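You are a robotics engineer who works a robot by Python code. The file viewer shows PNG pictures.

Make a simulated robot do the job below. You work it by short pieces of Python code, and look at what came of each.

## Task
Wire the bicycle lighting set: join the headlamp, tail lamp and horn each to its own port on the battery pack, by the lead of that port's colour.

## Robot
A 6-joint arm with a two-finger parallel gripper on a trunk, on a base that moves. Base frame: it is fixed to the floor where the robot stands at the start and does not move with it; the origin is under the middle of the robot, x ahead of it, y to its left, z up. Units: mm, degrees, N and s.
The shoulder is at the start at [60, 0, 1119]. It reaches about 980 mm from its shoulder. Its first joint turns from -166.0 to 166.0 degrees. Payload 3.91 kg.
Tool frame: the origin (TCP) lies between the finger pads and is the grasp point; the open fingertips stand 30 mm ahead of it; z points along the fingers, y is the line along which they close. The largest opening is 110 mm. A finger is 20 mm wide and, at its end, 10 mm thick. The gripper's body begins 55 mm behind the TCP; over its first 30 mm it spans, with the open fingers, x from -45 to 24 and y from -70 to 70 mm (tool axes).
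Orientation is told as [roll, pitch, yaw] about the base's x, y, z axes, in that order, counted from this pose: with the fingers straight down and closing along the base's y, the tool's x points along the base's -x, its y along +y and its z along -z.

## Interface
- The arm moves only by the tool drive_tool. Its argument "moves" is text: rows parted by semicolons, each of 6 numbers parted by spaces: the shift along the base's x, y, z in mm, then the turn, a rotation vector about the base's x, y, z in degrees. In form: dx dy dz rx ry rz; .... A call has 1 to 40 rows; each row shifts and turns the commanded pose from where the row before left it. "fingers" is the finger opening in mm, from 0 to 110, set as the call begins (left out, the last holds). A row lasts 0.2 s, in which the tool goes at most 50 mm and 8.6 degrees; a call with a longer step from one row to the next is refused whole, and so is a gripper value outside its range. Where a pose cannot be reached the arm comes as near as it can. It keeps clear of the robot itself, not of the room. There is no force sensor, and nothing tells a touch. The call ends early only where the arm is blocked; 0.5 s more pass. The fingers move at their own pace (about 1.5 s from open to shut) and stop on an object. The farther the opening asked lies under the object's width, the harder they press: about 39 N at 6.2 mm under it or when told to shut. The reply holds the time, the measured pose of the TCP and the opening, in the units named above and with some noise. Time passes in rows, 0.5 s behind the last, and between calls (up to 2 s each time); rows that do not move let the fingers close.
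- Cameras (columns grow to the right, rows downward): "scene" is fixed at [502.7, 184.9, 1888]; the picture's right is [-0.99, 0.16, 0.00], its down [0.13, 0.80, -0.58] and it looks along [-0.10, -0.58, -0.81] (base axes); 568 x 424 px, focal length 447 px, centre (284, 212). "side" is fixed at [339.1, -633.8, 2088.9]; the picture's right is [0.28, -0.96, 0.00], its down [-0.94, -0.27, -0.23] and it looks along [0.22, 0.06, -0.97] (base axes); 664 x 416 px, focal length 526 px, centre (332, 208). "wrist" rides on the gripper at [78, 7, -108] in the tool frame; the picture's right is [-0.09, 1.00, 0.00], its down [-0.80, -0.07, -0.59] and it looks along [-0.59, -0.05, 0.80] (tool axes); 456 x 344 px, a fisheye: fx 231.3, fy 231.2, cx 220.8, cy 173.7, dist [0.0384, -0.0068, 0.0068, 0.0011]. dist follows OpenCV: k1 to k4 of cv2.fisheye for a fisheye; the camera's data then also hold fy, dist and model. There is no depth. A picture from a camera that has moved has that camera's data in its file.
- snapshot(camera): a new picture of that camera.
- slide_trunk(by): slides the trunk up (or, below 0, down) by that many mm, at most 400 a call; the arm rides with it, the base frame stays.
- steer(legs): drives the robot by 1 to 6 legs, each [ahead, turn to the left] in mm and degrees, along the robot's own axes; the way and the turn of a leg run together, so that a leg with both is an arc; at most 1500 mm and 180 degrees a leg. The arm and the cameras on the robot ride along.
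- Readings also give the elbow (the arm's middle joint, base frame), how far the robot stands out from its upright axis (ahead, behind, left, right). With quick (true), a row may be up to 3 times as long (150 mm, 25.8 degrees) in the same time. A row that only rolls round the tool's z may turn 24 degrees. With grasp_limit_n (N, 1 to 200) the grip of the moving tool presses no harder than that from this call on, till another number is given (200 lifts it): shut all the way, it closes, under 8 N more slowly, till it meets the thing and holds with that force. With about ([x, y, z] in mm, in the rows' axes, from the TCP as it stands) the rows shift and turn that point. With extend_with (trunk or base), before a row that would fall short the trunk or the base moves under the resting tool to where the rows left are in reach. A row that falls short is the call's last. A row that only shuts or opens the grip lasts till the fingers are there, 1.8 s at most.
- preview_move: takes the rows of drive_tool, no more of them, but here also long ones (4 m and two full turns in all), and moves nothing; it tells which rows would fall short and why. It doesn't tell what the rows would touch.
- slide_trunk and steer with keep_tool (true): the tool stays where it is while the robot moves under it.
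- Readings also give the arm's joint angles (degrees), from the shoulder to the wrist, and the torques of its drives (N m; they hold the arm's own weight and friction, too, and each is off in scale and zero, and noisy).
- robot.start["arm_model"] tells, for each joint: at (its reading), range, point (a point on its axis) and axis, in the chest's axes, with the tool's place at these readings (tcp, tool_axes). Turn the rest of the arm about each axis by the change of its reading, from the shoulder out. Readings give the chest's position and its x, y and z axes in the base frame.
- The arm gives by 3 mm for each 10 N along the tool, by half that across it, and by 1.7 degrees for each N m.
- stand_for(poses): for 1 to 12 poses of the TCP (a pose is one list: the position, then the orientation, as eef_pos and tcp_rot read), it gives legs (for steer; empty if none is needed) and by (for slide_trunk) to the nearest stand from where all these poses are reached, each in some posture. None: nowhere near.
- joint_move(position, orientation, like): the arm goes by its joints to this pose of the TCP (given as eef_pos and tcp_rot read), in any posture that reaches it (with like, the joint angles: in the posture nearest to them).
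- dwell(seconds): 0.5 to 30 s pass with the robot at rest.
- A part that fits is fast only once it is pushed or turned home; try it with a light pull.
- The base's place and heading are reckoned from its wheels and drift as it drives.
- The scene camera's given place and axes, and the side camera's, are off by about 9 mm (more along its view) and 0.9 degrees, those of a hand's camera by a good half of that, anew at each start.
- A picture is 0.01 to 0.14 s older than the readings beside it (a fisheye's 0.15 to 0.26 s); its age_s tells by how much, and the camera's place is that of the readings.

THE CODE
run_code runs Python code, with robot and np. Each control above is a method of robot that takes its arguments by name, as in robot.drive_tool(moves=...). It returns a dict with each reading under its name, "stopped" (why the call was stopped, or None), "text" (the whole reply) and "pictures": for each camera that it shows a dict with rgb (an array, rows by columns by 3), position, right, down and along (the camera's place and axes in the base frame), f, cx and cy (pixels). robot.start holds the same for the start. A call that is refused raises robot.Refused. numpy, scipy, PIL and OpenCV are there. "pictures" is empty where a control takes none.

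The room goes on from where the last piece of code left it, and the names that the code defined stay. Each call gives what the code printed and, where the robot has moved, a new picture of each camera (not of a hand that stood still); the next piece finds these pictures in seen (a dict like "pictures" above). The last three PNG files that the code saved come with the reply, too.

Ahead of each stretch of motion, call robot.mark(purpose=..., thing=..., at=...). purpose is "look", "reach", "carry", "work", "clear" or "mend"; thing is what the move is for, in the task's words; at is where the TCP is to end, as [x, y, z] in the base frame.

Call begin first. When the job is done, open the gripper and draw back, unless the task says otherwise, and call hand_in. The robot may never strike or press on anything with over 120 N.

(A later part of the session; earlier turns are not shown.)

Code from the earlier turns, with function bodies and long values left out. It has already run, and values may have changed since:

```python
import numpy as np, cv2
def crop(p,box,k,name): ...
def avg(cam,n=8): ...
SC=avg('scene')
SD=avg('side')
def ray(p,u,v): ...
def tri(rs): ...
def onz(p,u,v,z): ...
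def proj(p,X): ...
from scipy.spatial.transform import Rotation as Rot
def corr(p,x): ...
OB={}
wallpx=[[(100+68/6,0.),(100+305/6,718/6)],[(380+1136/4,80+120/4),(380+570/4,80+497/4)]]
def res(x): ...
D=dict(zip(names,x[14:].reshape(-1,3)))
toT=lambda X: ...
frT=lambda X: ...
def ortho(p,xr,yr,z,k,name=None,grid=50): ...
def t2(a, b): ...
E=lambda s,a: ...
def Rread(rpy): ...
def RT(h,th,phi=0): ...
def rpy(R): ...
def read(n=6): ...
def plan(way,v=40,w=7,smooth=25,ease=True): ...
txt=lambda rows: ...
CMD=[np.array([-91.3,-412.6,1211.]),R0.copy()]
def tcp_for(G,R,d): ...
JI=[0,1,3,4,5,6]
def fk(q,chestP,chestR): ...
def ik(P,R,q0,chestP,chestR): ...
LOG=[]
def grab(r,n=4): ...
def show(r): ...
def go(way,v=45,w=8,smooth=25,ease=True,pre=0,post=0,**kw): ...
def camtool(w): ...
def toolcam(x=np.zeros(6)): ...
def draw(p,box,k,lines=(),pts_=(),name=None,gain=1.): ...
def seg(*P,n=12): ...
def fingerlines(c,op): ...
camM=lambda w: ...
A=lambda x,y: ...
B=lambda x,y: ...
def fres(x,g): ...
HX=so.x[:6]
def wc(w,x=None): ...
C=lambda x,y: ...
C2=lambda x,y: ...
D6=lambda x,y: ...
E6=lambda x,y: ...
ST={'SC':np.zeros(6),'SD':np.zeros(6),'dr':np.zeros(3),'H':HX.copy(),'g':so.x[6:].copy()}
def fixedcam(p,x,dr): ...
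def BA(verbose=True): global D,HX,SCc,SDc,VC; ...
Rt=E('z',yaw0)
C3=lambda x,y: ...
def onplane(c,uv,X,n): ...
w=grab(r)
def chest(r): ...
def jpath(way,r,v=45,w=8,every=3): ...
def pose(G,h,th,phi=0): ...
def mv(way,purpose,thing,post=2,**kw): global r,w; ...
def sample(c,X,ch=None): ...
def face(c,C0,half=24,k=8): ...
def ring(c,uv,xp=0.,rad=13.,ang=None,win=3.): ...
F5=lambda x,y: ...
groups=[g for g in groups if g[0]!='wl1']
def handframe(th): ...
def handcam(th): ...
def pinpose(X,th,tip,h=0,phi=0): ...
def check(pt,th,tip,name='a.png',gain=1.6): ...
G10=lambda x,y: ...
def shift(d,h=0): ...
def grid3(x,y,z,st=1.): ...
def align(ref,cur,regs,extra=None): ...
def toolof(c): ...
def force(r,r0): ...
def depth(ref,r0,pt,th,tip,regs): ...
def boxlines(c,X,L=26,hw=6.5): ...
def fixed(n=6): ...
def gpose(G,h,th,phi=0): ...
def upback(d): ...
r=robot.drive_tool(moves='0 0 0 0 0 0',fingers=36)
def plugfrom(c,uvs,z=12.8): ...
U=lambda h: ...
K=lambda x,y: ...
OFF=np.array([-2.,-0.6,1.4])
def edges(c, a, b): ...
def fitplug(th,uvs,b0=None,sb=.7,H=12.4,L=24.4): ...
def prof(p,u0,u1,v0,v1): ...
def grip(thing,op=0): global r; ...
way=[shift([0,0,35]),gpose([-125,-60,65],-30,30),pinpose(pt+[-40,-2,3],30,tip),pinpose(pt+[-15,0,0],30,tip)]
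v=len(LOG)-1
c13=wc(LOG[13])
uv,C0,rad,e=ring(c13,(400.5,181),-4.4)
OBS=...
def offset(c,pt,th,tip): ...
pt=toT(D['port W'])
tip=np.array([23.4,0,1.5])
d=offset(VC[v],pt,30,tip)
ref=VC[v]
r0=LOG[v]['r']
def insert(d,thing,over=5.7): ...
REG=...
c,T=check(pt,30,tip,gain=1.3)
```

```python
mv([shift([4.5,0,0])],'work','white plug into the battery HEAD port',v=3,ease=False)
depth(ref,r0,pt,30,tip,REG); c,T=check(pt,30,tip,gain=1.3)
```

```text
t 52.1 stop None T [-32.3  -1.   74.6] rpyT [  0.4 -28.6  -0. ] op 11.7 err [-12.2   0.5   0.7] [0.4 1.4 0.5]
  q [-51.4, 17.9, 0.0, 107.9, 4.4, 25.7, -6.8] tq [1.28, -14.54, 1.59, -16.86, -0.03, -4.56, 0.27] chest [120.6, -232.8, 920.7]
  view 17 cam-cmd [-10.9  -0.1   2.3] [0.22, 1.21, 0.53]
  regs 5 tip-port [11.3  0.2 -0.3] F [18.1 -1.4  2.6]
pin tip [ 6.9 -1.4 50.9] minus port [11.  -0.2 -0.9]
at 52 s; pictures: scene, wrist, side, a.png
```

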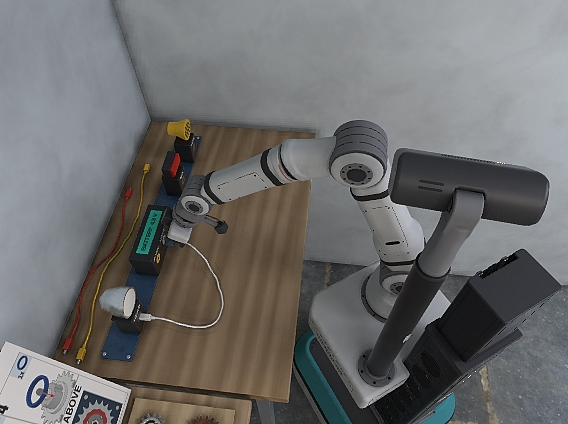

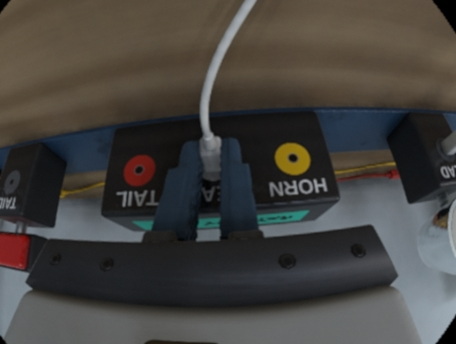

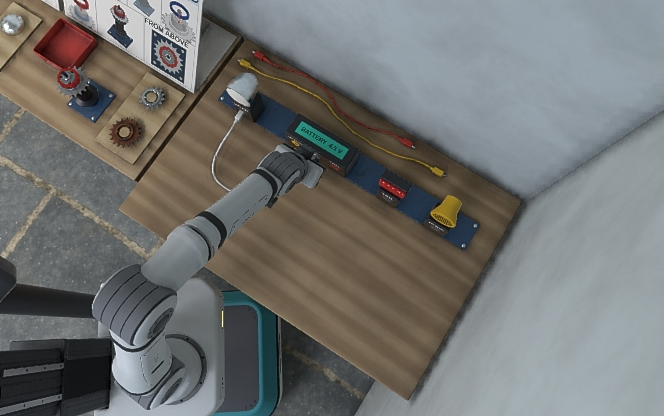

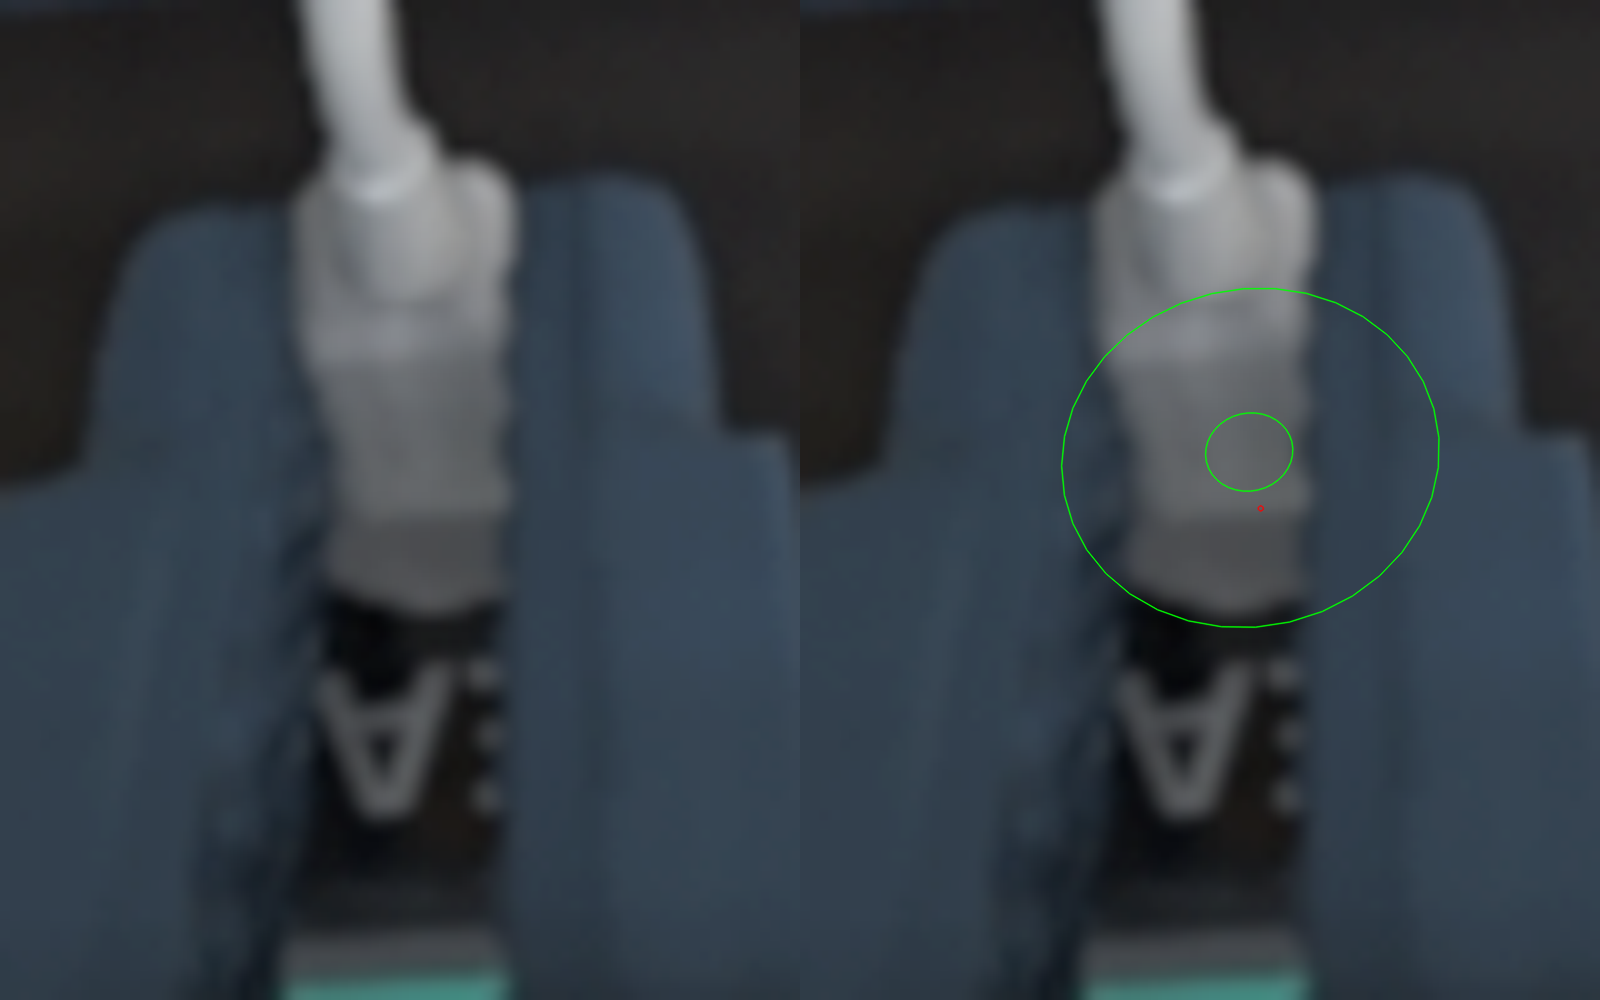

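```python
mv([shift([-13,0,0])],'work','white plug in the battery, light pull',v=6,ease=False)
depth(ref,r0,pt,30,tip,REG)
sc,sd=fixed()
ortho(sd,(60,200),(-330,330),3,2.2,'a.png',20)
```

```text
t 53.2 stop None T [-33.   -1.1  73.8] rpyT [  0.2 -30.2   0.3] op 11.7 err [ 0.1  0.4 -0.1] [ 0.2 -0.2  0.7]
  q [-51.3, 17.0, 0.0, 109.5, 5.2, 23.4, -7.7] tq [2.62, -14.93, 1.15, -5.76, -0.51, 0.5, 0.22] chest [122.8, -234.0, 920.6]
  view 18 cam-cmd [2.  0.7 2.2] [0.27, -0.13, 0.6]
  regs 5 tip-port [11.2  0.2 -0.1] F [-6.9 -3.2  1.8]
at 53 s; pictures: scene, wrist, side, a.png
```

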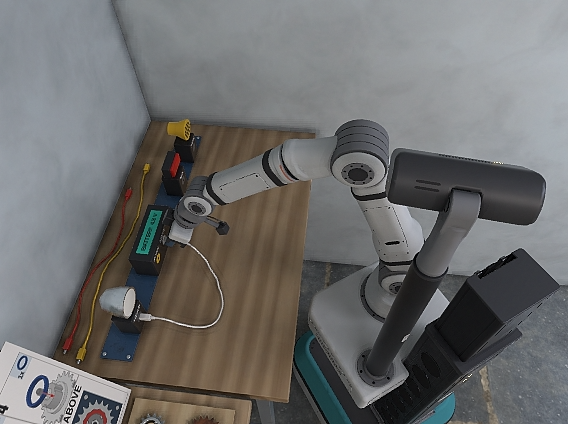

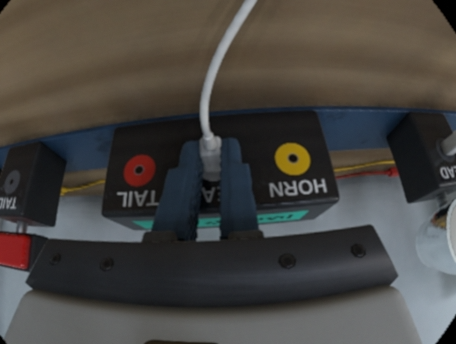

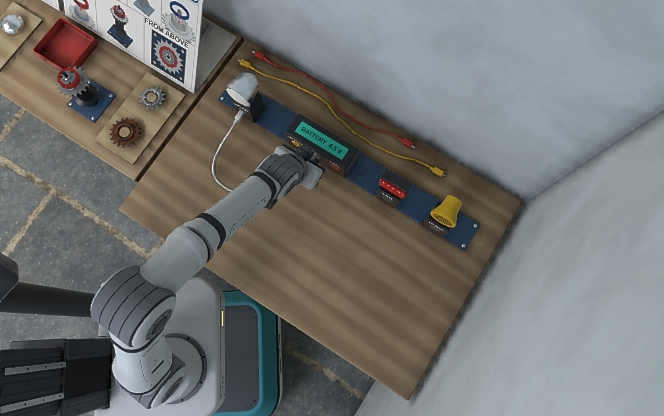

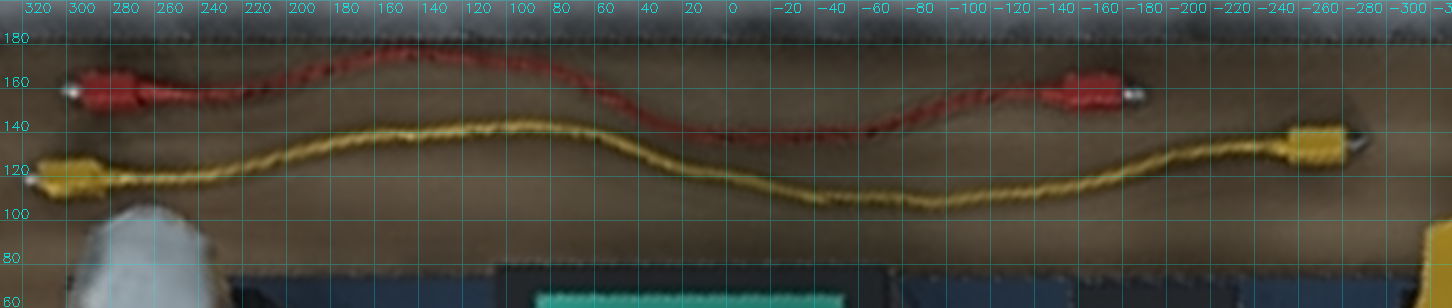

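```python
tc=toolcam(HX)
for nm,uv in [('rail tipL',(148,718)),('rail tipR',(1117,677)),('rail rearL',(78,848)),('rail rearR',(1195,828)),('bodyL',(22,990)),('bodyR',(1255,1020)),('bodyL2',(70,885)),('bodyR2',(1195,870)),('carrierL',(118,742)),('carrierR',(1175,715))]:
    o,d=ray(tc,uv[0]/3,uv[1]/3); print(nm,[o+d*(x-o[0])/d[0] for x in(24,20)])
SCc=fixedcam(SC,ST['SC'],ST['dr']);SDc=fixedcam(SD,ST['SD'],ST['dr'])
A_=[];b_=[]
for cc,pp in zip((SCc,SDc),wallpx):
    for uv in pp:
        o,d=ray(cc,*uv); n=np.array([-d[1],d[0]]);n/=np.linalg.norm(n); A_.append(n);b_.append(n@o[:2])
x=np.linalg.lstsq(np.array(A_),np.array(b_),rcond=None)[0]; print('wall corner',toT([*x,850]),np.array(A_)@x-b_,'table corner',toT(D['tBR']))
print('board base',toT(tri([ray(SDc,100+565/6,10+500/6),ray(VC[2],*D6(503,598)),ray(VC[3],*E6(380,410))])[0]))
print('board top',tri([ray(SCc,6,342),ray(wc(LOG[0]),25/3,575/3)]), toT(tri([ray(SCc,6,342),ray(wc(LOG[0]),25/3,575/3)])[0]))
def t3(a,b):
    X,e=tri([ray(SCc,40+a[0]/4,100+a[1]/4),ray(SDc,200+b[0]/4,30+b[1]/4)]); return toT(X),e
print('lamp rear',t3((238,800),(200,176)), toT(onz(SCc,40+238/4,100+800/4,850+128)),toT(onz(SDc,200+205/4,30+172/4,850+135)))
ortho(SDc,(-30,200),(140,380),128,4,'a.png',20)
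```

```text
rail tipL [array([ 24. , -53.6, -56.8]), array([ 20. , -58.6, -53.8])]
rail tipR [array([ 24. ,  54.6, -56.8]), array([ 20. ,  57.8, -53.8])]
rail rearL [array([ 24. , -53.6, -75.1]), array([ 20. , -58.7, -73.5])]
rail rearR [array([ 24. ,  54.7, -75. ]), array([ 20. ,  57.8, -73.4])]
bodyL [array([ 24. , -52.2, -91.4]), array([ 20. , -57.2, -91.1])]
bodyR [array([ 24. ,  52.6, -92.6]), array([ 20. ,  55.7, -92.3])]
bodyL2 [array([ 24. , -52.1, -79.4]), array([ 20. , -57. , -78.1])]
bodyR2 [array([ 24. ,  52.7, -78.8]), array([ 20. ,  55.8, -77.5])]
carrierL [array([ 24. , -56.3, -60.7]), array([ 20. , -61.6, -58. ])]
carrierR [array([ 24. ,  58.9, -62.8]), array([ 20. ,  62.4, -60.2])]
wall corner [ 187.6 -488.5    0. ] [-0.6  0.6 -0.1  0.1] table corner [ 180.4 -476.8    0.8]
board base [-17.7 359.4   3.3]
board top (array([ 944. , -169.6, 1116.9]), [0.6, 0.6]) [128.8 358.1 266.9]
lamp rear (array([ 57.7, 213. , 138.1]), [1.1, 1.1]) [ 63.9 208.9 128. ] [ 61.2 213.  135. ]
at 53 s; pictures: a.png
```

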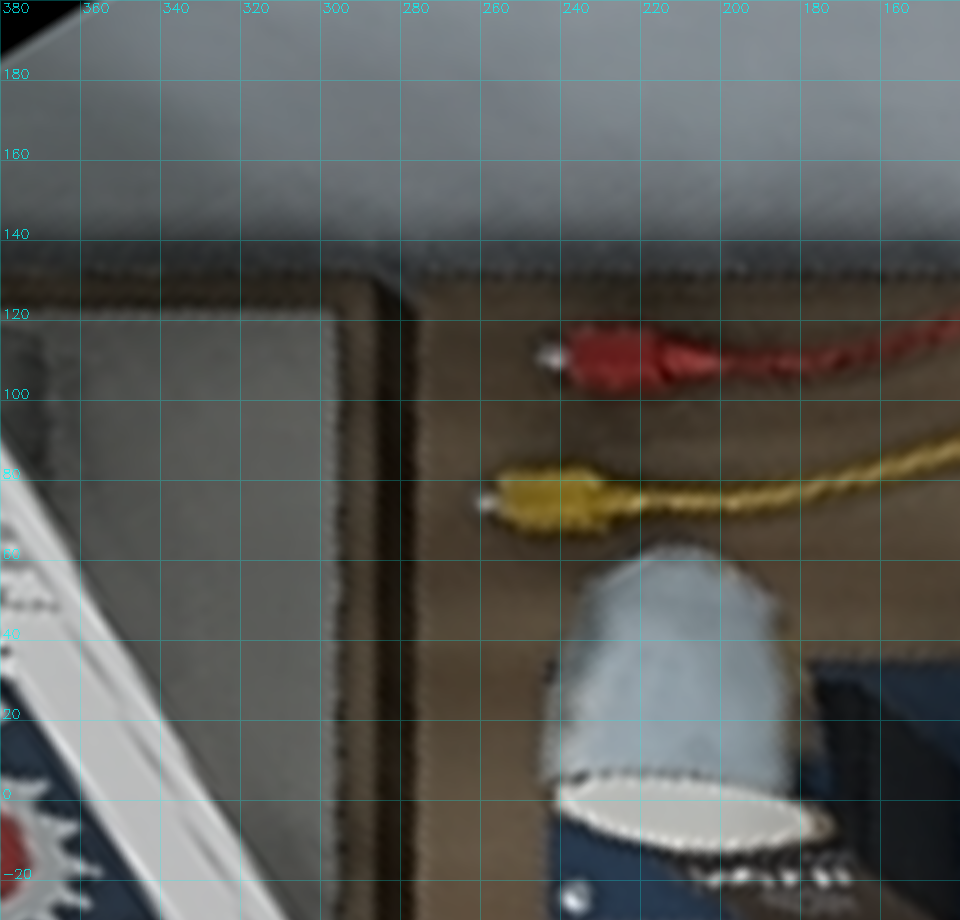

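```python
def boxpts(x,y,z,n=5):
    return np.stack(np.meshgrid(np.linspace(*x,n),np.linspace(*y,n+4),np.linspace(*z,n),indexing='ij'),-1).reshape(-1,3)
def handpts(op):
    d={'rail':boxpts((-24,24),(-58,58),(-77,-55)),'body':boxpts((-26,26),(-58,58),(-108,-77)),'block':boxpts((-45,-24),(-20,20),(-100,-55)),'cam':boxpts((58,100),(-9,34),(-122,-82)),'brk':boxpts((24,80),(-8,28),(-135,-110))}
    d['fing']=np.concatenate([boxpts((-10,10),(sg*op/2,sg*(op/2+10)),(0,30),3) for sg in(-1,1)]+[boxpts((-10,10),(sg*op/2,sg*(op/2+15)),(-55,0),3) for sg in(-1,1)])
    a=np.radians(np.arange(0,360,20.)); d['wrist']=np.concatenate([np.stack([48*np.cos(a),48*np.sin(a),a*0+z],1) for z in(-110,-140,-170,-205,-240)])
    return d
def dbox(P,x,y,z):
    lo=np.array([x[0],y[0],z[0]]);hi=np.array([x[1],y[1],z[1]]); q=np.maximum(lo-P,P-hi); return np.linalg.norm(np.maximum(q,0),axis=1)+np.minimum(q.max(1),0)
def dcone(P,y,z,prof):
    xs=np.linspace(prof[0][0],prof[-1][0],25); rs=np.interp(xs,*np.array(prof).T); rr=np.hypot(P[:,1]-y,P[:,2]-z)
    return np.min(np.hypot(P[:,:1]-xs,np.maximum(rr[:,None]-rs,0)),1)
def obst(P):
    return {'wall':187-P[:,0],'rwall':P[:,1]+486,'batt':dbox(P,(-4,56),(-84,84),(0,87)),'hpost':dbox(P,(-4,48),(182,234),(0,85)),'lamp':dcone(P,209,128,[(-8,34),(25,31),(50,23),(64,8)]),
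     'tpost':dbox(P,(-4,48),(-227,-174),(0,85)),'tail':dbox(P,(-4,34),(-236,-164),(95,132)),'hornpost':dbox(P,(-4,48),(-358,-306),(0,85)),'horn':dcone(P,-332,122,[(-2,33),(28,21),(62,19)]),'board':dbox(P,(-20,185),(356,700),(0,275))}
def clear(P,R,op,q=None,cP=None,cR=None):
    best=(1e9,)
    for n,X in handpts(op).items():
        for k,d in obst(toT(P+X@R.T)).items():
            if d.min()<best[0]: best=(round(float(d.min()),1),n,k)
    out=[best]
    if q is not None:
        pts_=fk(q,cP,cR)[2]; X=toT(np.linspace(pts_[4],pts_[5],15)); out.append(min((round(float(d.min()-45),1),k) for k,d in obst(X).items()))
    return out
def jpath(way,r,v=45,w=8,every=3,op=26,dz=0,start=None,q=None,pv=True):
    st=start or tuple(CMD); rows=plan([st]+list(way),v,w); P,R=st[0].copy(),st[1].copy(); q=q if q is not None else r['joint angles']; cP,cR=chest(r); cP=cP+[0,0,dz]
    for i,x in enumerate(rows):
        P=P+x[:3];R=Rot.from_rotvec(np.radians(x[3:])).as_matrix()@R; q,e=ik(P,R,q,cP,cR); cl=clear(P+Rt@OFF,R,op,q,cP,cR)
        if i%every==0 or i==len(rows)-1 or e>1 or cl[0][0]<12: print(i,toT(P+30*R[:,2]),q[JI].round().tolist(),round(e,1),cl)
    if pv and not dz and start is None: print(robot.preview_move(moves=txt(rows))['text'])
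    return q
cP,cR=chest(r)
for nm,G,a in [('Y',[-16,54,50],(0,15)),('horn',[-16,-332,50],(0,30)),('tail',[-16,-200,50],(0,30)),('R',[-16,-56,50],(0,8)),('pick',[-110,-300,6],(-40,30)),('pick2',[-110,-220,6],(-40,30)),('yL',[118,296,4],(90,15,-2)),('rR',[157,-167,7],(-90,5,20)),('top',[50,-110,670],(0,70))]:
    P,R=pose(G,*a); q,e=ik(P,R,[-50,30,0,80,0,50,0],cP+[0,0,100],cR); print(nm,q[JI],round(e,1),clear(P,R,24,q,cP+[0,0,100],cR))
st=upback(25); st=(st[0]+[0,0,100],st[1])
way=[gpose([-10,70,195],25,25),gpose([95,215,185],85,15,-10),gpose([116,292,130],90,15,-6),gpose([118,294,50],90,15,-2)]
q=jpath(way,r,dz=100,start=st,every=2)
```

```text
Y [-57.8  30.1 102.1  -1.5  32.8   4.4] 0.0 [(2.3, 'fing', 'batt'), (148.7, 'lamp')]
horn [-17.8  39.2  89.7  35.4  31.2 -64.3] 0.0 [(3.3, 'fing', 'hornpost'), (109.0, 'rwall')]
tail [-29.4  31.3 104.5  37.4  20.5 -57.8] 0.0 [(3.3, 'fing', 'tpost'), (132.6, 'tail')]
R [-46.5  33.5  94.9   1.7  43.6  -9.2] 0.0 [(2.1, 'fing', 'batt'), (145.7, 'tail')]
pick [-23.3  31.  114.7 -43.5   6.3  50.9] 0.0 [(85.6, 'rail', 'tail'), (165.8, 'tail')]
pick2 [-32.2  27.7 121.3 -76.2   9.   91.4] 0.0 [(85.2, 'fing', 'tpost'), (166.7, 'tail')]
yL [-70.9  66.9  38.5  14.8  69.  -78.5] 0.0 [(6.4, 'body', 'lamp'), (31.9, 'wall')]
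rR [-40.6  57.4  58.5  -0.2  43.5  77.1] 0.0 [(3.7, 'rail', 'wall'), (60.7, 'tail')]
top [-37.6  16.3  45.8  20.8  50.6 -19.5] 0.0 [(133.6, 'fing', 'wall'), (312.8, 'wall')]
0 [-30.    0.4 170.1] [-52.0, 14.0, 110.0, 4.0, 26.0, -6.0] 0.0 [(87.6, 'fing', 'batt'), (275.6, 'batt')]
2 [-19.4  33.3 181.1] [-53.0, 16.0, 105.0, 11.0, 33.0, -21.0] 0.0 [(93.4, 'fing', 'batt'), (268.3, 'wall')]
4 [ -3.1  75.8 192.2] [-56.0, 19.0, 97.0, 15.0, 42.0, -35.0] 0.0 [(95.4, 'fing', 'lamp'), (234.9, 'wall')]
6 [ 23.  113.7 190.8] [-59.0, 24.0, 89.0, 15.0, 47.0, -47.0] 0.0 [(65.9, 'fing', 'lamp'), (197.9, 'wall')]
8 [ 49.9 151.  188.2] [-61.0, 30.0, 79.0, 15.0, 52.0, -59.0] 0.0 [(43.0, 'fing', 'lamp'), (159.3, 'wall')]
10 [ 76.7 187.9 185.6] [-64.0, 37.0, 68.0, 14.0, 60.0, -70.0] 0.0 [(33.3, 'fing', 'lamp'), (119.9, 'wall')]
12 [101.2 233.3 170.1] [-67.0, 46.0, 53.0, 13.0, 68.0, -77.0] 0.0 [(31.2, 'fing', 'lamp'), (81.0, 'wall')]
14 [117.2 288.4 115. ] [-71.0, 59.0, 38.0, 13.0, 74.0, -77.0] 0.0 [(21.7, 'rail', 'wall'), (46.8, 'wall')]
16 [119.9 294.5  52.4] [-71.0, 65.0, 35.0, 14.0, 74.0, -77.0] 0.0 [(14.3, 'rail', 'wall'), (31.1, 'wall')]
17 [120.  294.6  48.6] [-71.0, 65.0, 34.0, 14.0, 74.0, -77.0] 0.0 [(13.9, 'rail', 'wall'), (30.2, 'wall')]
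at 53 s; pictures: none, as the robot has not moved
```

```python
st=upback(25); st=(st[0]+[0,0,100],st[1])
way=[gpose([-10,70,190],25,22),gpose([95,215,182],85,10,-10),gpose([116,292,125],90,10,-6),gpose([118,294,42],90,10,-1)]
q=jpath(way,r,dz=100,start=st,every=4)
P,R=pose([118,296,3],90,10,-1); print(clear(P,R,28))
def release(thing,back=25,op=28):
    global r
    robot.mark(purpose='clear',thing=thing,at=[float(x) for x in upback(back)[0]])
    r=go([upback(back)],v=20,pre=1,fingers=op)
def trunk(by,purpose,thing):
    global r
    robot.mark(purpose=purpose,thing=thing,at=[float(x) for x in CMD[0]+[0,0,by]]); r=robot.slide_trunk(by=by); CMD[0]=CMD[0]+[0,0,by]; show(r)
robot.mark(purpose='clear',thing='white plug in the battery',at=[float(x) for x in upback(25)[0]])
r=robot.drive_tool(moves='0 0 0 0 0 0',fingers=28); r=go([upback(25)],v=20)
trunk(100,'reach','yellow lead')
w=grab(r); w['cmd']=(CMD[0].copy(),CMD[1].copy()); print((camtool(w)[0]-CMD[0])@Rt)
print(robot.preview_move(moves=txt(plan([tuple(CMD)]+way,45,8)))['text'])
draw(w,(130,20,330,150),6,name='a.png',gain=1.3)
```

```text
0 [-30.    0.4 170. ] [-52.0, 14.0, 110.0, 4.0, 26.0, -6.0] 0.0 [(87.5, 'fing', 'batt'), (275.5, 'batt')]
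4 [ -3.6  75.2 187.4] [-56.0, 21.0, 95.0, 12.0, 44.0, -32.0] 0.0 [(93.1, 'fing', 'lamp'), (225.8, 'wall')]
8 [ 49.6 150.9 184.2] [-63.0, 32.0, 77.0, 10.0, 55.0, -55.0] 0.0 [(39.0, 'fing', 'lamp'), (152.4, 'wall')]
12 [101.5 234.  166.1] [-69.0, 48.0, 51.0, 7.0, 70.0, -74.0] 0.0 [(29.4, 'fing', 'lamp'), (79.7, 'wall')]
16 [119.9 294.5  44.5] [-72.0, 69.0, 27.0, 9.0, 80.0, -73.0] 0.0 [(13.0, 'rail', 'wall'), (27.3, 'wall')]
17 [120.  294.6  40.6] [-72.0, 70.0, 26.0, 9.0, 80.0, -73.0] 0.0 [(12.5, 'rail', 'wall'), (26.2, 'wall')]
[(12.4, 'rail', 'wall')]
t 55.2 stop None T [-47.7  -0.9  95. ] rpyT [  0.3 -29.7   0.1] op 28.0 err [-2.1  0.5 -0.5] [0.3 0.3 0.5]
  q [-51.2, 13.8, 0.0, 110.4, 4.5, 26.3, -7.1] tq [0.67, -13.87, 1.04, -7.83, -0.11, -0.54, 0.1] chest [122.7, -232.9, 920.6]
t 57.0 stop None T [-48.7  -2.1 196.5] rpyT [  0.3 -29.7   0.1] op 28.0 err [-3.  -0.6  1. ] [0.3 0.3 0.5]
  q [-51.3, 13.5, 0.0, 110.0, 4.4, 26.9, -7.0] tq [0.75, -13.94, 1.29, -8.03, -0.11, -0.42, 0.11] chest [122.6, -232.5, 1016.4]
[-1.7 -1.   0.9]
every row is in reach
at 57 s; pictures: scene, wrist, side, a.png
```

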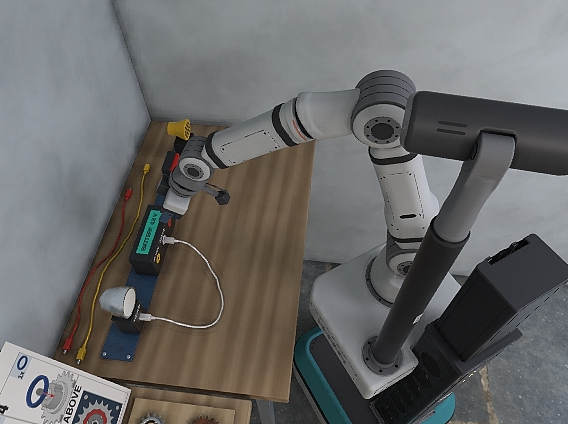

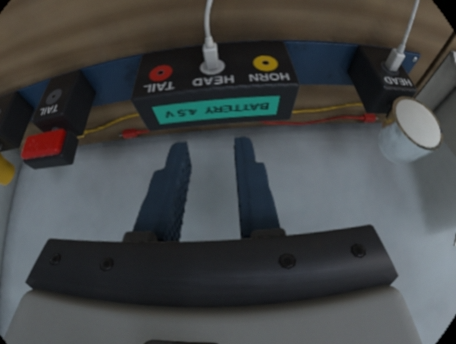

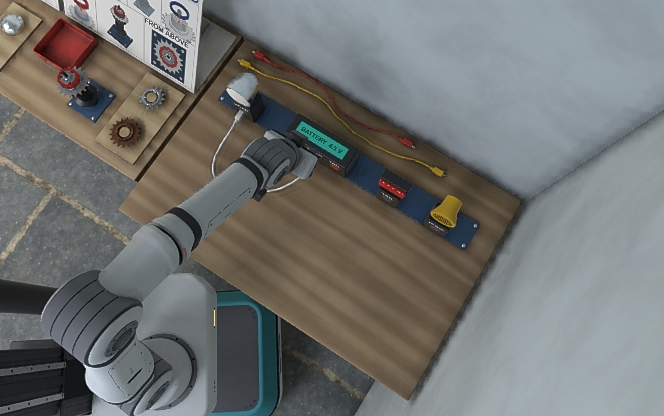

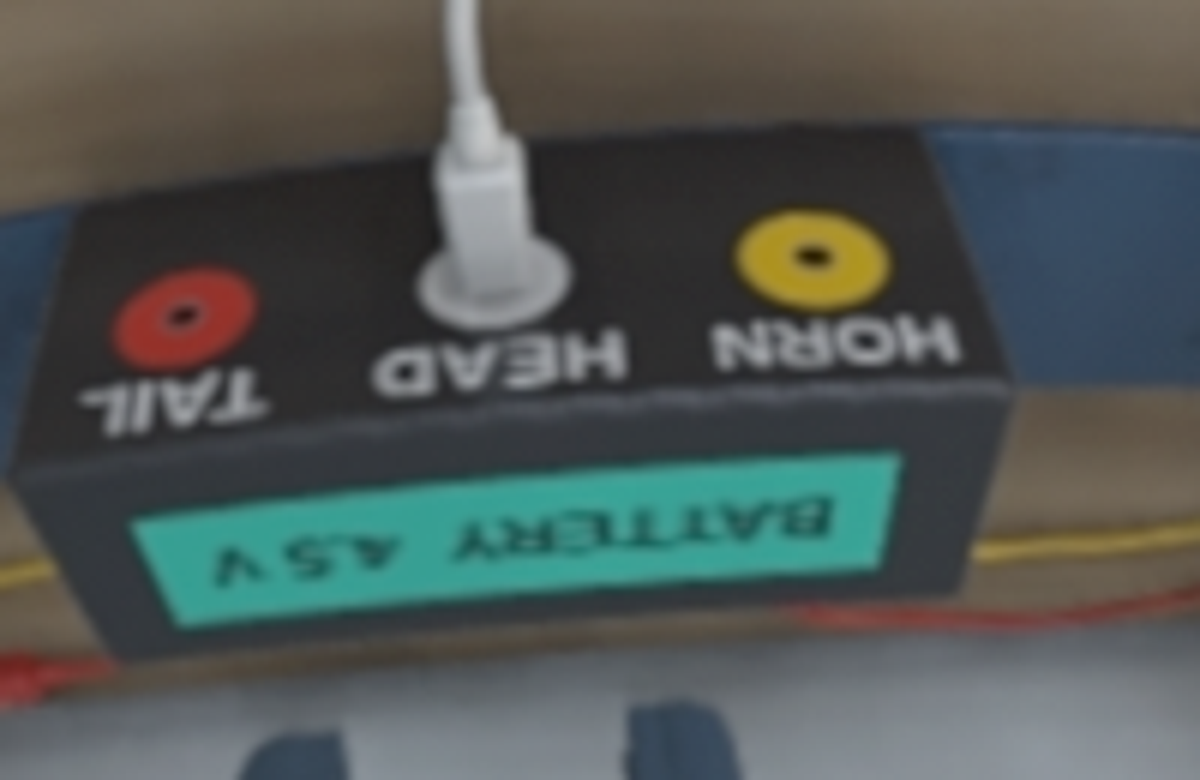

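```python
v=len(LOG)-1; c=wc(w); H6=lambda x,y:(130+x/6,20+y/6)
for k in('port Y','port R'):
    uv,C0,rad,e=ring(c,proj(c,D[k])[0],-4.2,12.6); OBS.append((v,k,uv,.3))
OBS+=[(v,'green2',H6(904,452),.5),(v,'green1',H6(880,570),.5),(v,'green3',H6(129,522),.5),(v,'green4',H6(181,630),.5)]
mv(way,'reach','yellow lead',v=40,w=7.5)
draw(w,(140,40,300,200),7,name='a.png',gain=1.3)
```

```text
t 61.3 stop None T [117.  289.7  69.8] rpyT [ -0.8 -10.2  90.3] op 28.0 err [-2.5  0.3 -0.3] [0.2 0.2 0.5]
  q [-72.2, 68.7, 0.0, 28.1, 9.6, 79.4, -74.0] tq [0.9, -27.97, 0.79, -8.19, -0.05, -0.1, 0.2] chest [122.9, -232.6, 1016.4]
  view 20 cam-cmd [ 0.1 -0.4  0.4] [0.26, 0.16, 0.34]
at 61 s; pictures: scene, wrist, side, a.png
```

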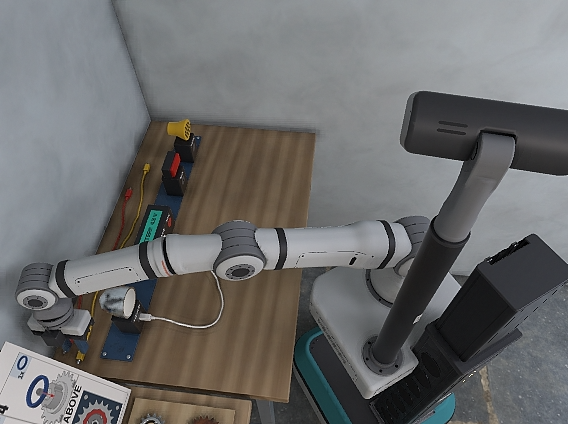

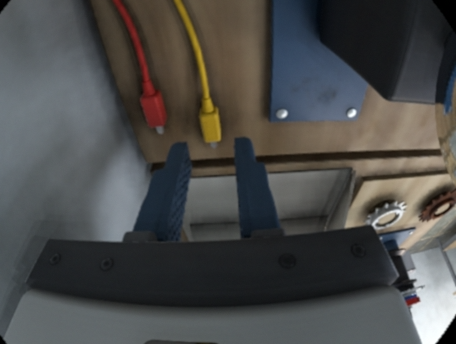

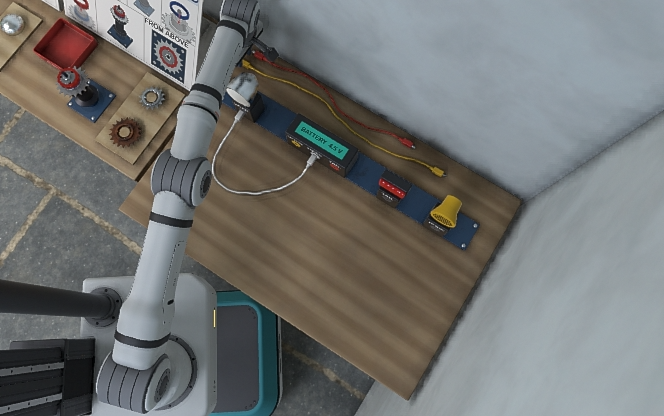

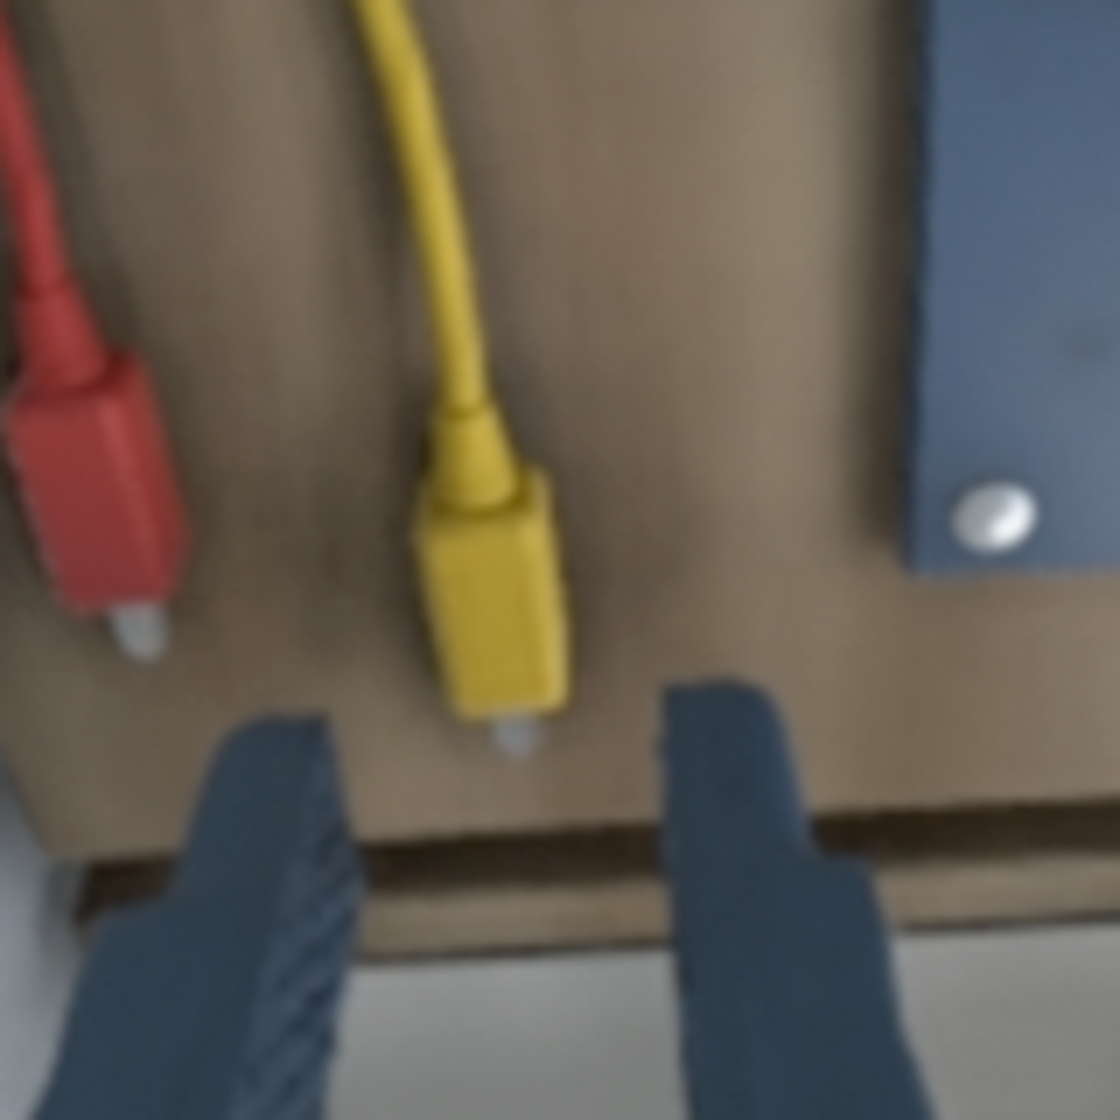

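```python
v=len(LOG)-1; K=lambda x,y:(140+x/7,40+y/7)
def blob(p,uv,rad=5):
    I=p['rgb'].astype(float)[...,0]; u0,v0=int(uv[0]),int(uv[1]); S=I[v0-rad-2:v0+rad+3,u0-rad-2:u0+rad+3]; t=np.median(S)+.3*(S.max()-np.median(S)); m=np.clip((S-np.median(S))/(t-np.median(S)),0,1.5); m[m<.5]=0
    Y,X=np.mgrid[v0-rad-2:v0+rad+3,u0-rad-2:u0+rad+3]+.5; return (X*m).sum()/m.sum(),(Y*m).sum()/m.sum()
a=blob(w,(282,114));b=blob(w,(352,113)); print(a,b)
OBS+=[(v,'screw L rear',a,.4),(v,'screw L front',b,.4),('SC','screw L rear',(40+258/4,100+1016/4),.6),(7,'screw L rear',F5(1002,390),.6),(8,'screw L rear',blob(LOG[8],(292,162),2),.6),(8,'screw L front',blob(LOG[8],(302.5,135),3),.6)]
groups[4]=['screw L front','screw R front','screw L rear']
BA()
for k in('screw L front','screw L rear','port Y','port R','headport','red R','red L','tBR'): print(k,toT(D[k]),end='; ')
print(); print(toT(toolof(VC[v])[0]),toT(camtool(w)[0]),toT(CMD[0]))
for c in (wc(w),VC[v]):
    C0,h=plugfrom(c,[K(416,530),K(535,520),K(455,722),K(560,712)]); print(toT(onz(c,*K(520,760),857)))
print('red',plugfrom(VC[v],[K(5,410),K(118,392),K(68,615),K(165,600)]), 'table rear-left',toT(onz(VC[v],*K(58,863),850)))
```

```text
(np.float64(282.9376289437931), np.float64(114.1405172847582)) (np.float64(352.37669609114613), np.float64(113.61423949573972))
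cost 29.447092463230735 {'SC': [4.57, -4.56, -9.22, 0.24, -0.21, -0.16], 'SD': [-2.27, 2.0, 7.56, 0.16, 0.17, 0.43], 'dr': [5.01, -5.64, -0.03], 'H': [-1.38, 6.27, 12.11, 0.34, -0.03, 0.28], 'g': [2.21, 0.02]}
[[-0.15, -0.49, -0.01, -0.06, 0.04, -0.08], [0.02, 0.09, 0.12, 0.03, -0.03, 0.01], [0.65, -0.22, -0.18, -0.06, -0.01, 0.04], [0.01, 0.25, 0.11, 0.02, -0.0, 0.02], [-0.18, -0.06, -0.11, 0.01, 0.02, -0.03], [-0.08, -0.05, -0.06, -0.0, 0.01, 0.01], [0.19, 0.22, -0.04, 0.05, -0.02, 0.02], [-0.29, 0.1, 0.16, 0.02, 0.03, 0.02]]
screw L front [ 10.6 289.6   7.7]; screw L rear [ 67.9 289.1   7.8]; port Y [-3.4 53.  51.3]; port R [ -3.8 -56.6  51.4]; headport [ -2.8 207.7  51.1]; red R [ 157.1 -168.1    8.5]; red L [159.  275.7   8.6]; tBR [ 180.2 -479.6    0.1]; 
[119.2 289.   70.7] [119.6 289.   70.5] [119.5 289.4  70.1]
centre [122.5 295.2  12.8] heading 90.8 len 25.0 w 12.0 11.6
[122.3 319.    7. ]
centre [122.1 295.4  12.8] heading 90.8 len 25.1 w 12.0 11.7
[121.9 319.2   7. ]
centre [161.  276.1  12.8] heading 87.8 len 25.0 w 11.9 11.1
red (array([161. , 276.1,  12.8]), np.float64(87.76332783420138)) table rear-left [186.6 336.8   0. ]
at 61 s; pictures: none, as the robot has not moved
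```

```python
OFF=np.array([-0.3,-0.4,0.6])
G=np.array([122.2,295.4,0])-1.5*U(90.8); G[2]=3.2
mv([gpose(G+[0,0,15],90.8,10,-1),gpose(G,90.8,10,-1)],'reach','yellow lead',v=16,post=2)
print(force(r,LOG[20]['r']))
draw(w,(160,100,270,200),10,name='a.png',gain=1.3)
```

```text
t 63.0 stop None T [117.5 289.2  32.5] rpyT [ -1.  -10.2  90.7] op 28.0 err [-4.5  0.1  0.4] [0.2 0.  0. ]
  q [-72.1, 70.4, 0.0, 30.1, 9.8, 75.7, -75.3] tq [0.9, -28.28, 1.17, -8.72, 0.06, -0.01, 0.16] chest [122.8, -232.6, 1016.5]
  view 21 cam-cmd [-3.   0.1  3. ] [0.3, 0.06, 0.08]
[-0.5  0.1  1.1]
at 63 s; pictures: scene, wrist, side, a.png
```

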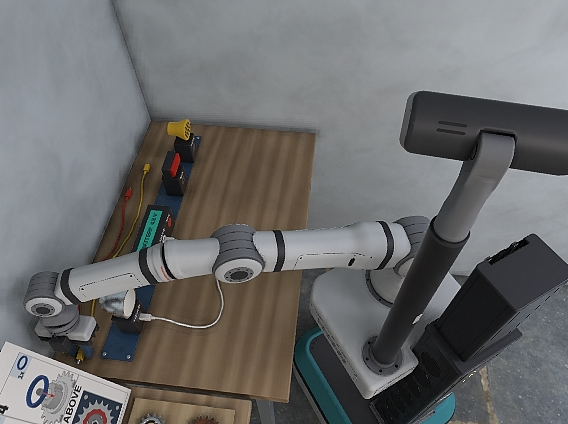

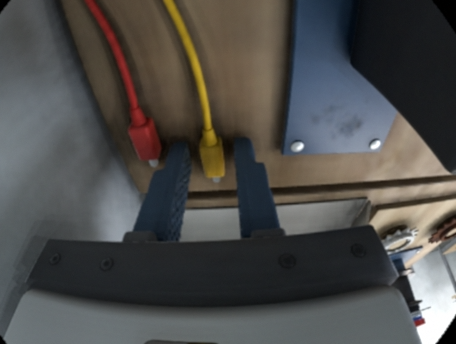

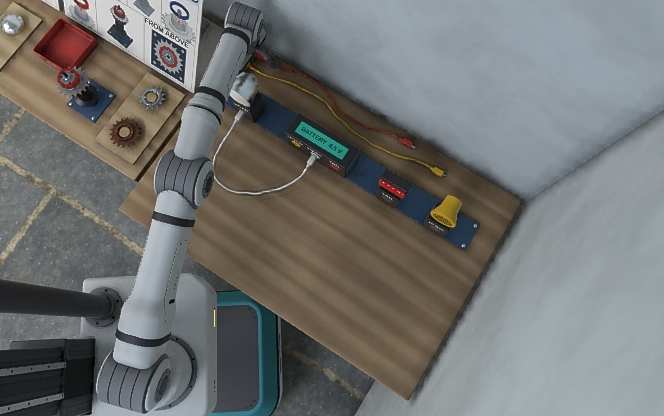

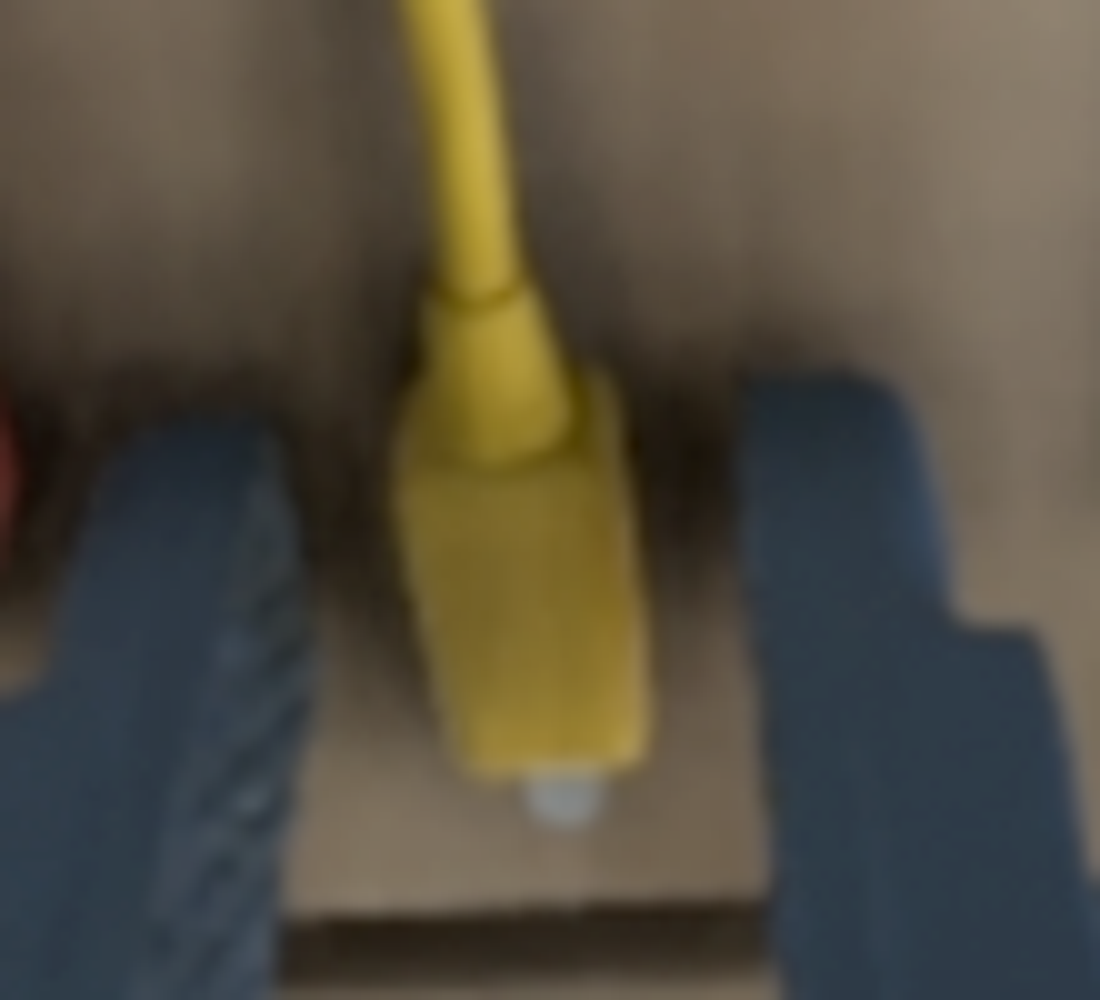

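```python
regs=[grid3((58,78),(279,300),7.5,.5),grid3((0,20),(279,300),7.5,.5),grid3((148,172),(250,300),9,.7),grid3((108,136),(262,320),10,.7),grid3((70,82),(230,296),3,.7)]
c21,x,n=align(VC[20],wc(LOG[21]),regs); print(n,x.round(2).tolist()); P,R=toolof(c21); print('G',toT(P+30*R[:,2])); G21=toT(P+30*R[:,2])
print(plugfrom(c21,[C3(398,475),C3(600,458),C3(470,783),C3(640,765)]))
from scipy.ndimage import gaussian_filter
def wallpatch(c,xw,ys,zs):
    Y,Z=np.meshgrid(ys,zs); X=frT(np.stack([Y*0+xw,Y,Z],-1)); uv=proj(c,X.reshape(-1,3)).reshape(Y.shape+(2,)); I=sample(c,X).mean(-1)
    m=(uv[...,0]>12)&(uv[...,1]>25)&(uv[...,1]<205)&(uv[...,0]<140); return I,m
ys=np.arange(215,340,1.);zs=np.arange(20,130,1.)
for xw in range(180,206,3):
    a,ma=wallpatch(VC[20],xw,ys,zs); b,mb=wallpatch(c21,xw,ys,zs); m=ma&mb
    hp=lambda I:gaussian_filter(I,1.2)-gaussian_filter(I,5)
    from scipy.ndimage import binary_erosion
    m=binary_erosion(m,iterations=8); print(xw,m.sum(),np.corrcoef(hp(a)[m],hp(b)[m])[0,1].round(3),end=' | ')
print()
way=[gpose([121,293,60],90,10,-2),gpose([117,285,130],90,10,-7),gpose([95,190,200],80,14,-10),gpose([85,20,400],35,40),gpose([70,-110,580],0,65),gpose([40,-122,680],0,70),gpose([-110,-150,680],-5,65)]
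q=jpath(way,r,v=40,w=7.5,every=3,op=12)
```

```text
5 [2.83, -1.61, -1.78, 0.3, 0.08, 0.15]
G [122.1 294.3   4.2]
centre [121.5 294.2  12.8] heading 91.5 len 26.5 w 11.7 11.3
(array([121.5, 294.2,  12.8]), np.float64(91.45673352458732))
180 2153 0.193 | 183 2085 0.212 | 186 2024 0.233 | 189 1961 0.258 | 192 1891 0.232 | 195 1815 0.26 | 198 1736 0.253 | 201 1641 0.21 | 204 1545 0.142 | 
0 [122.4 294.2   6.1] [-72.0, 72.0, 27.0, 9.0, 77.0, -75.0] 0.0 [(8.0, 'rail', 'wall'), (23.5, 'wall')]
1 [121.9 293.8  28.5] [-72.0, 70.0, 27.0, 9.0, 78.0, -74.0] 0.0 [(9.4, 'rail', 'wall'), (26.0, 'wall')]
3 [118.4 286.9 105. ] [-72.0, 61.0, 34.0, 8.0, 77.0, -74.0] 0.0 [(18.7, 'rail', 'wall'), (45.0, 'wall')]
6 [100.2 210.8 184.8] [-66.0, 45.0, 54.0, 10.0, 69.0, -74.0] 0.0 [(44.2, 'rail', 'wall'), (86.6, 'wall')]
9 [ 91.5 132.7 268.2] [-58.0, 35.0, 60.0, 18.0, 66.0, -67.0] 0.0 [(62.2, 'rail', 'wall'), (122.7, 'wall')]
12 [ 87.2  57.5 356.5] [-49.0, 28.0, 60.0, 26.0, 66.0, -55.0] 0.0 [(83.4, 'fing', 'wall'), (161.5, 'wall')]
15 [ 82.3 -13.9 447.7] [-43.0, 22.0, 61.0, 29.0, 60.0, -44.0] 0.0 [(92.0, 'fing', 'wall'), (216.1, 'wall')]
18 [ 74.4 -81.8 541.6] [-40.0, 16.0, 61.0, 25.0, 48.0, -30.0] 0.0 [(106.0, 'fing', 'wall'), (269.7, 'wall')]
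21 [  49.  -117.9  647.8] [-37.0, 16.0, 49.0, 21.0, 50.0, -21.0] 0.0 [(134.5, 'fing', 'wall'), (311.5, 'wall')]
24 [ -46.3 -137.8  679.4] [-31.0, 5.0, 57.0, 23.0, 55.0, -22.0] 0.0 [(228.8, 'fing', 'wall'), (315.2, 'rwall')]
27 [-109.7 -149.6  679.4] [-26.0, -3.0, 64.0, 25.0, 58.0, -24.0] 0.0 [(284.4, 'rail', 'rwall'), (311.1, 'rwall')]
every row is in reach
at 63 s; pictures: scene, wrist, side
```

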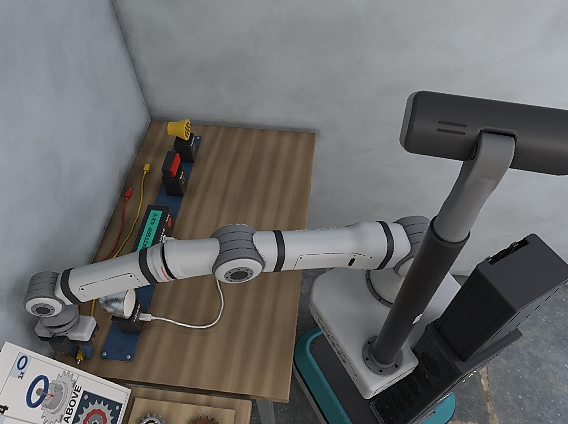

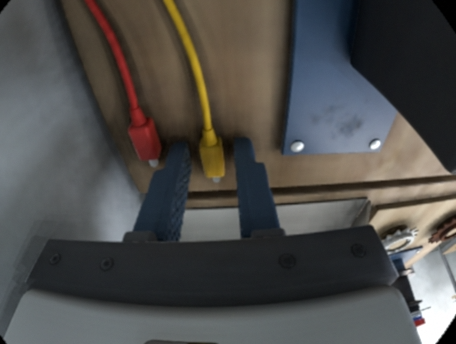

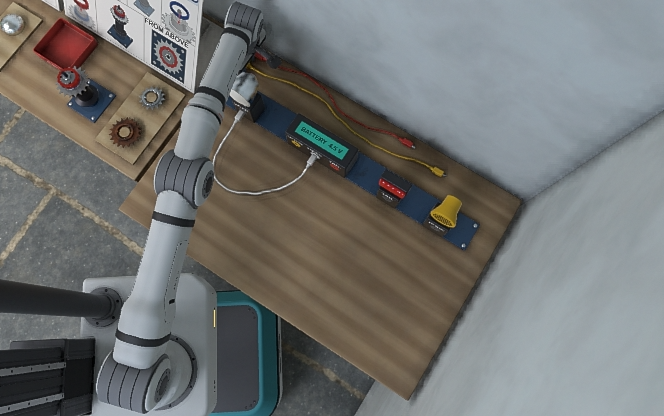

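```python
grip('yellow lead'); assert 9<r['opening']<15
OFF=np.array([-1.,-0.4,1.])
way=[gpose([121,293,60],90,10,-2),gpose([117,285,130],90,10,-7),gpose([98,190,200],80,14,-10),gpose([95,20,400],35,40),gpose([90,-105,580],0,65),gpose([70,-118,690],0,72),gpose([-50,-122,700],0,70),gpose([-110,-170,690],-5,65)]
print(robot.preview_move(moves=txt(plan([tuple(CMD)]+way,36,7)))['text'])
mv(way,'carry','yellow lead over the rail',v=36,w=7,smooth=35)
```

```text
t 63.8 stop None T [117.7 289.3  32.3] rpyT [ -0.9 -10.2  90.7] op 12.0 err [-4.3  0.3  0.2] [0.2 0.1 0. ]
  q [-72.1, 70.5, 0.0, 30.0, 9.8, 75.8, -75.3] tq [0.91, -27.39, 1.06, -8.79, 0.06, 0.05, 0.1] chest [122.8, -232.5, 1016.5]
every row is in reach
t 70.9 stop None T [-140.6 -166.6  702.6] rpyT [ -0.3 -65.   -4.8] op 12.0 err [-4.5  0.5  0.9] [-0.1  0.   0.2]
  q [-23.1, -0.4, 0.0, 59.6, 27.3, 61.2, -26.0] tq [0.92, -7.89, 0.88, -8.13, 0.42, -0.86, 0.16] chest [122.7, -232.6, 1016.4]
  view 22 cam-cmd [-2.1 -0.   1.4] [-0.14, -0.05, 0.3]
at 71 s; pictures: scene, wrist, side
```

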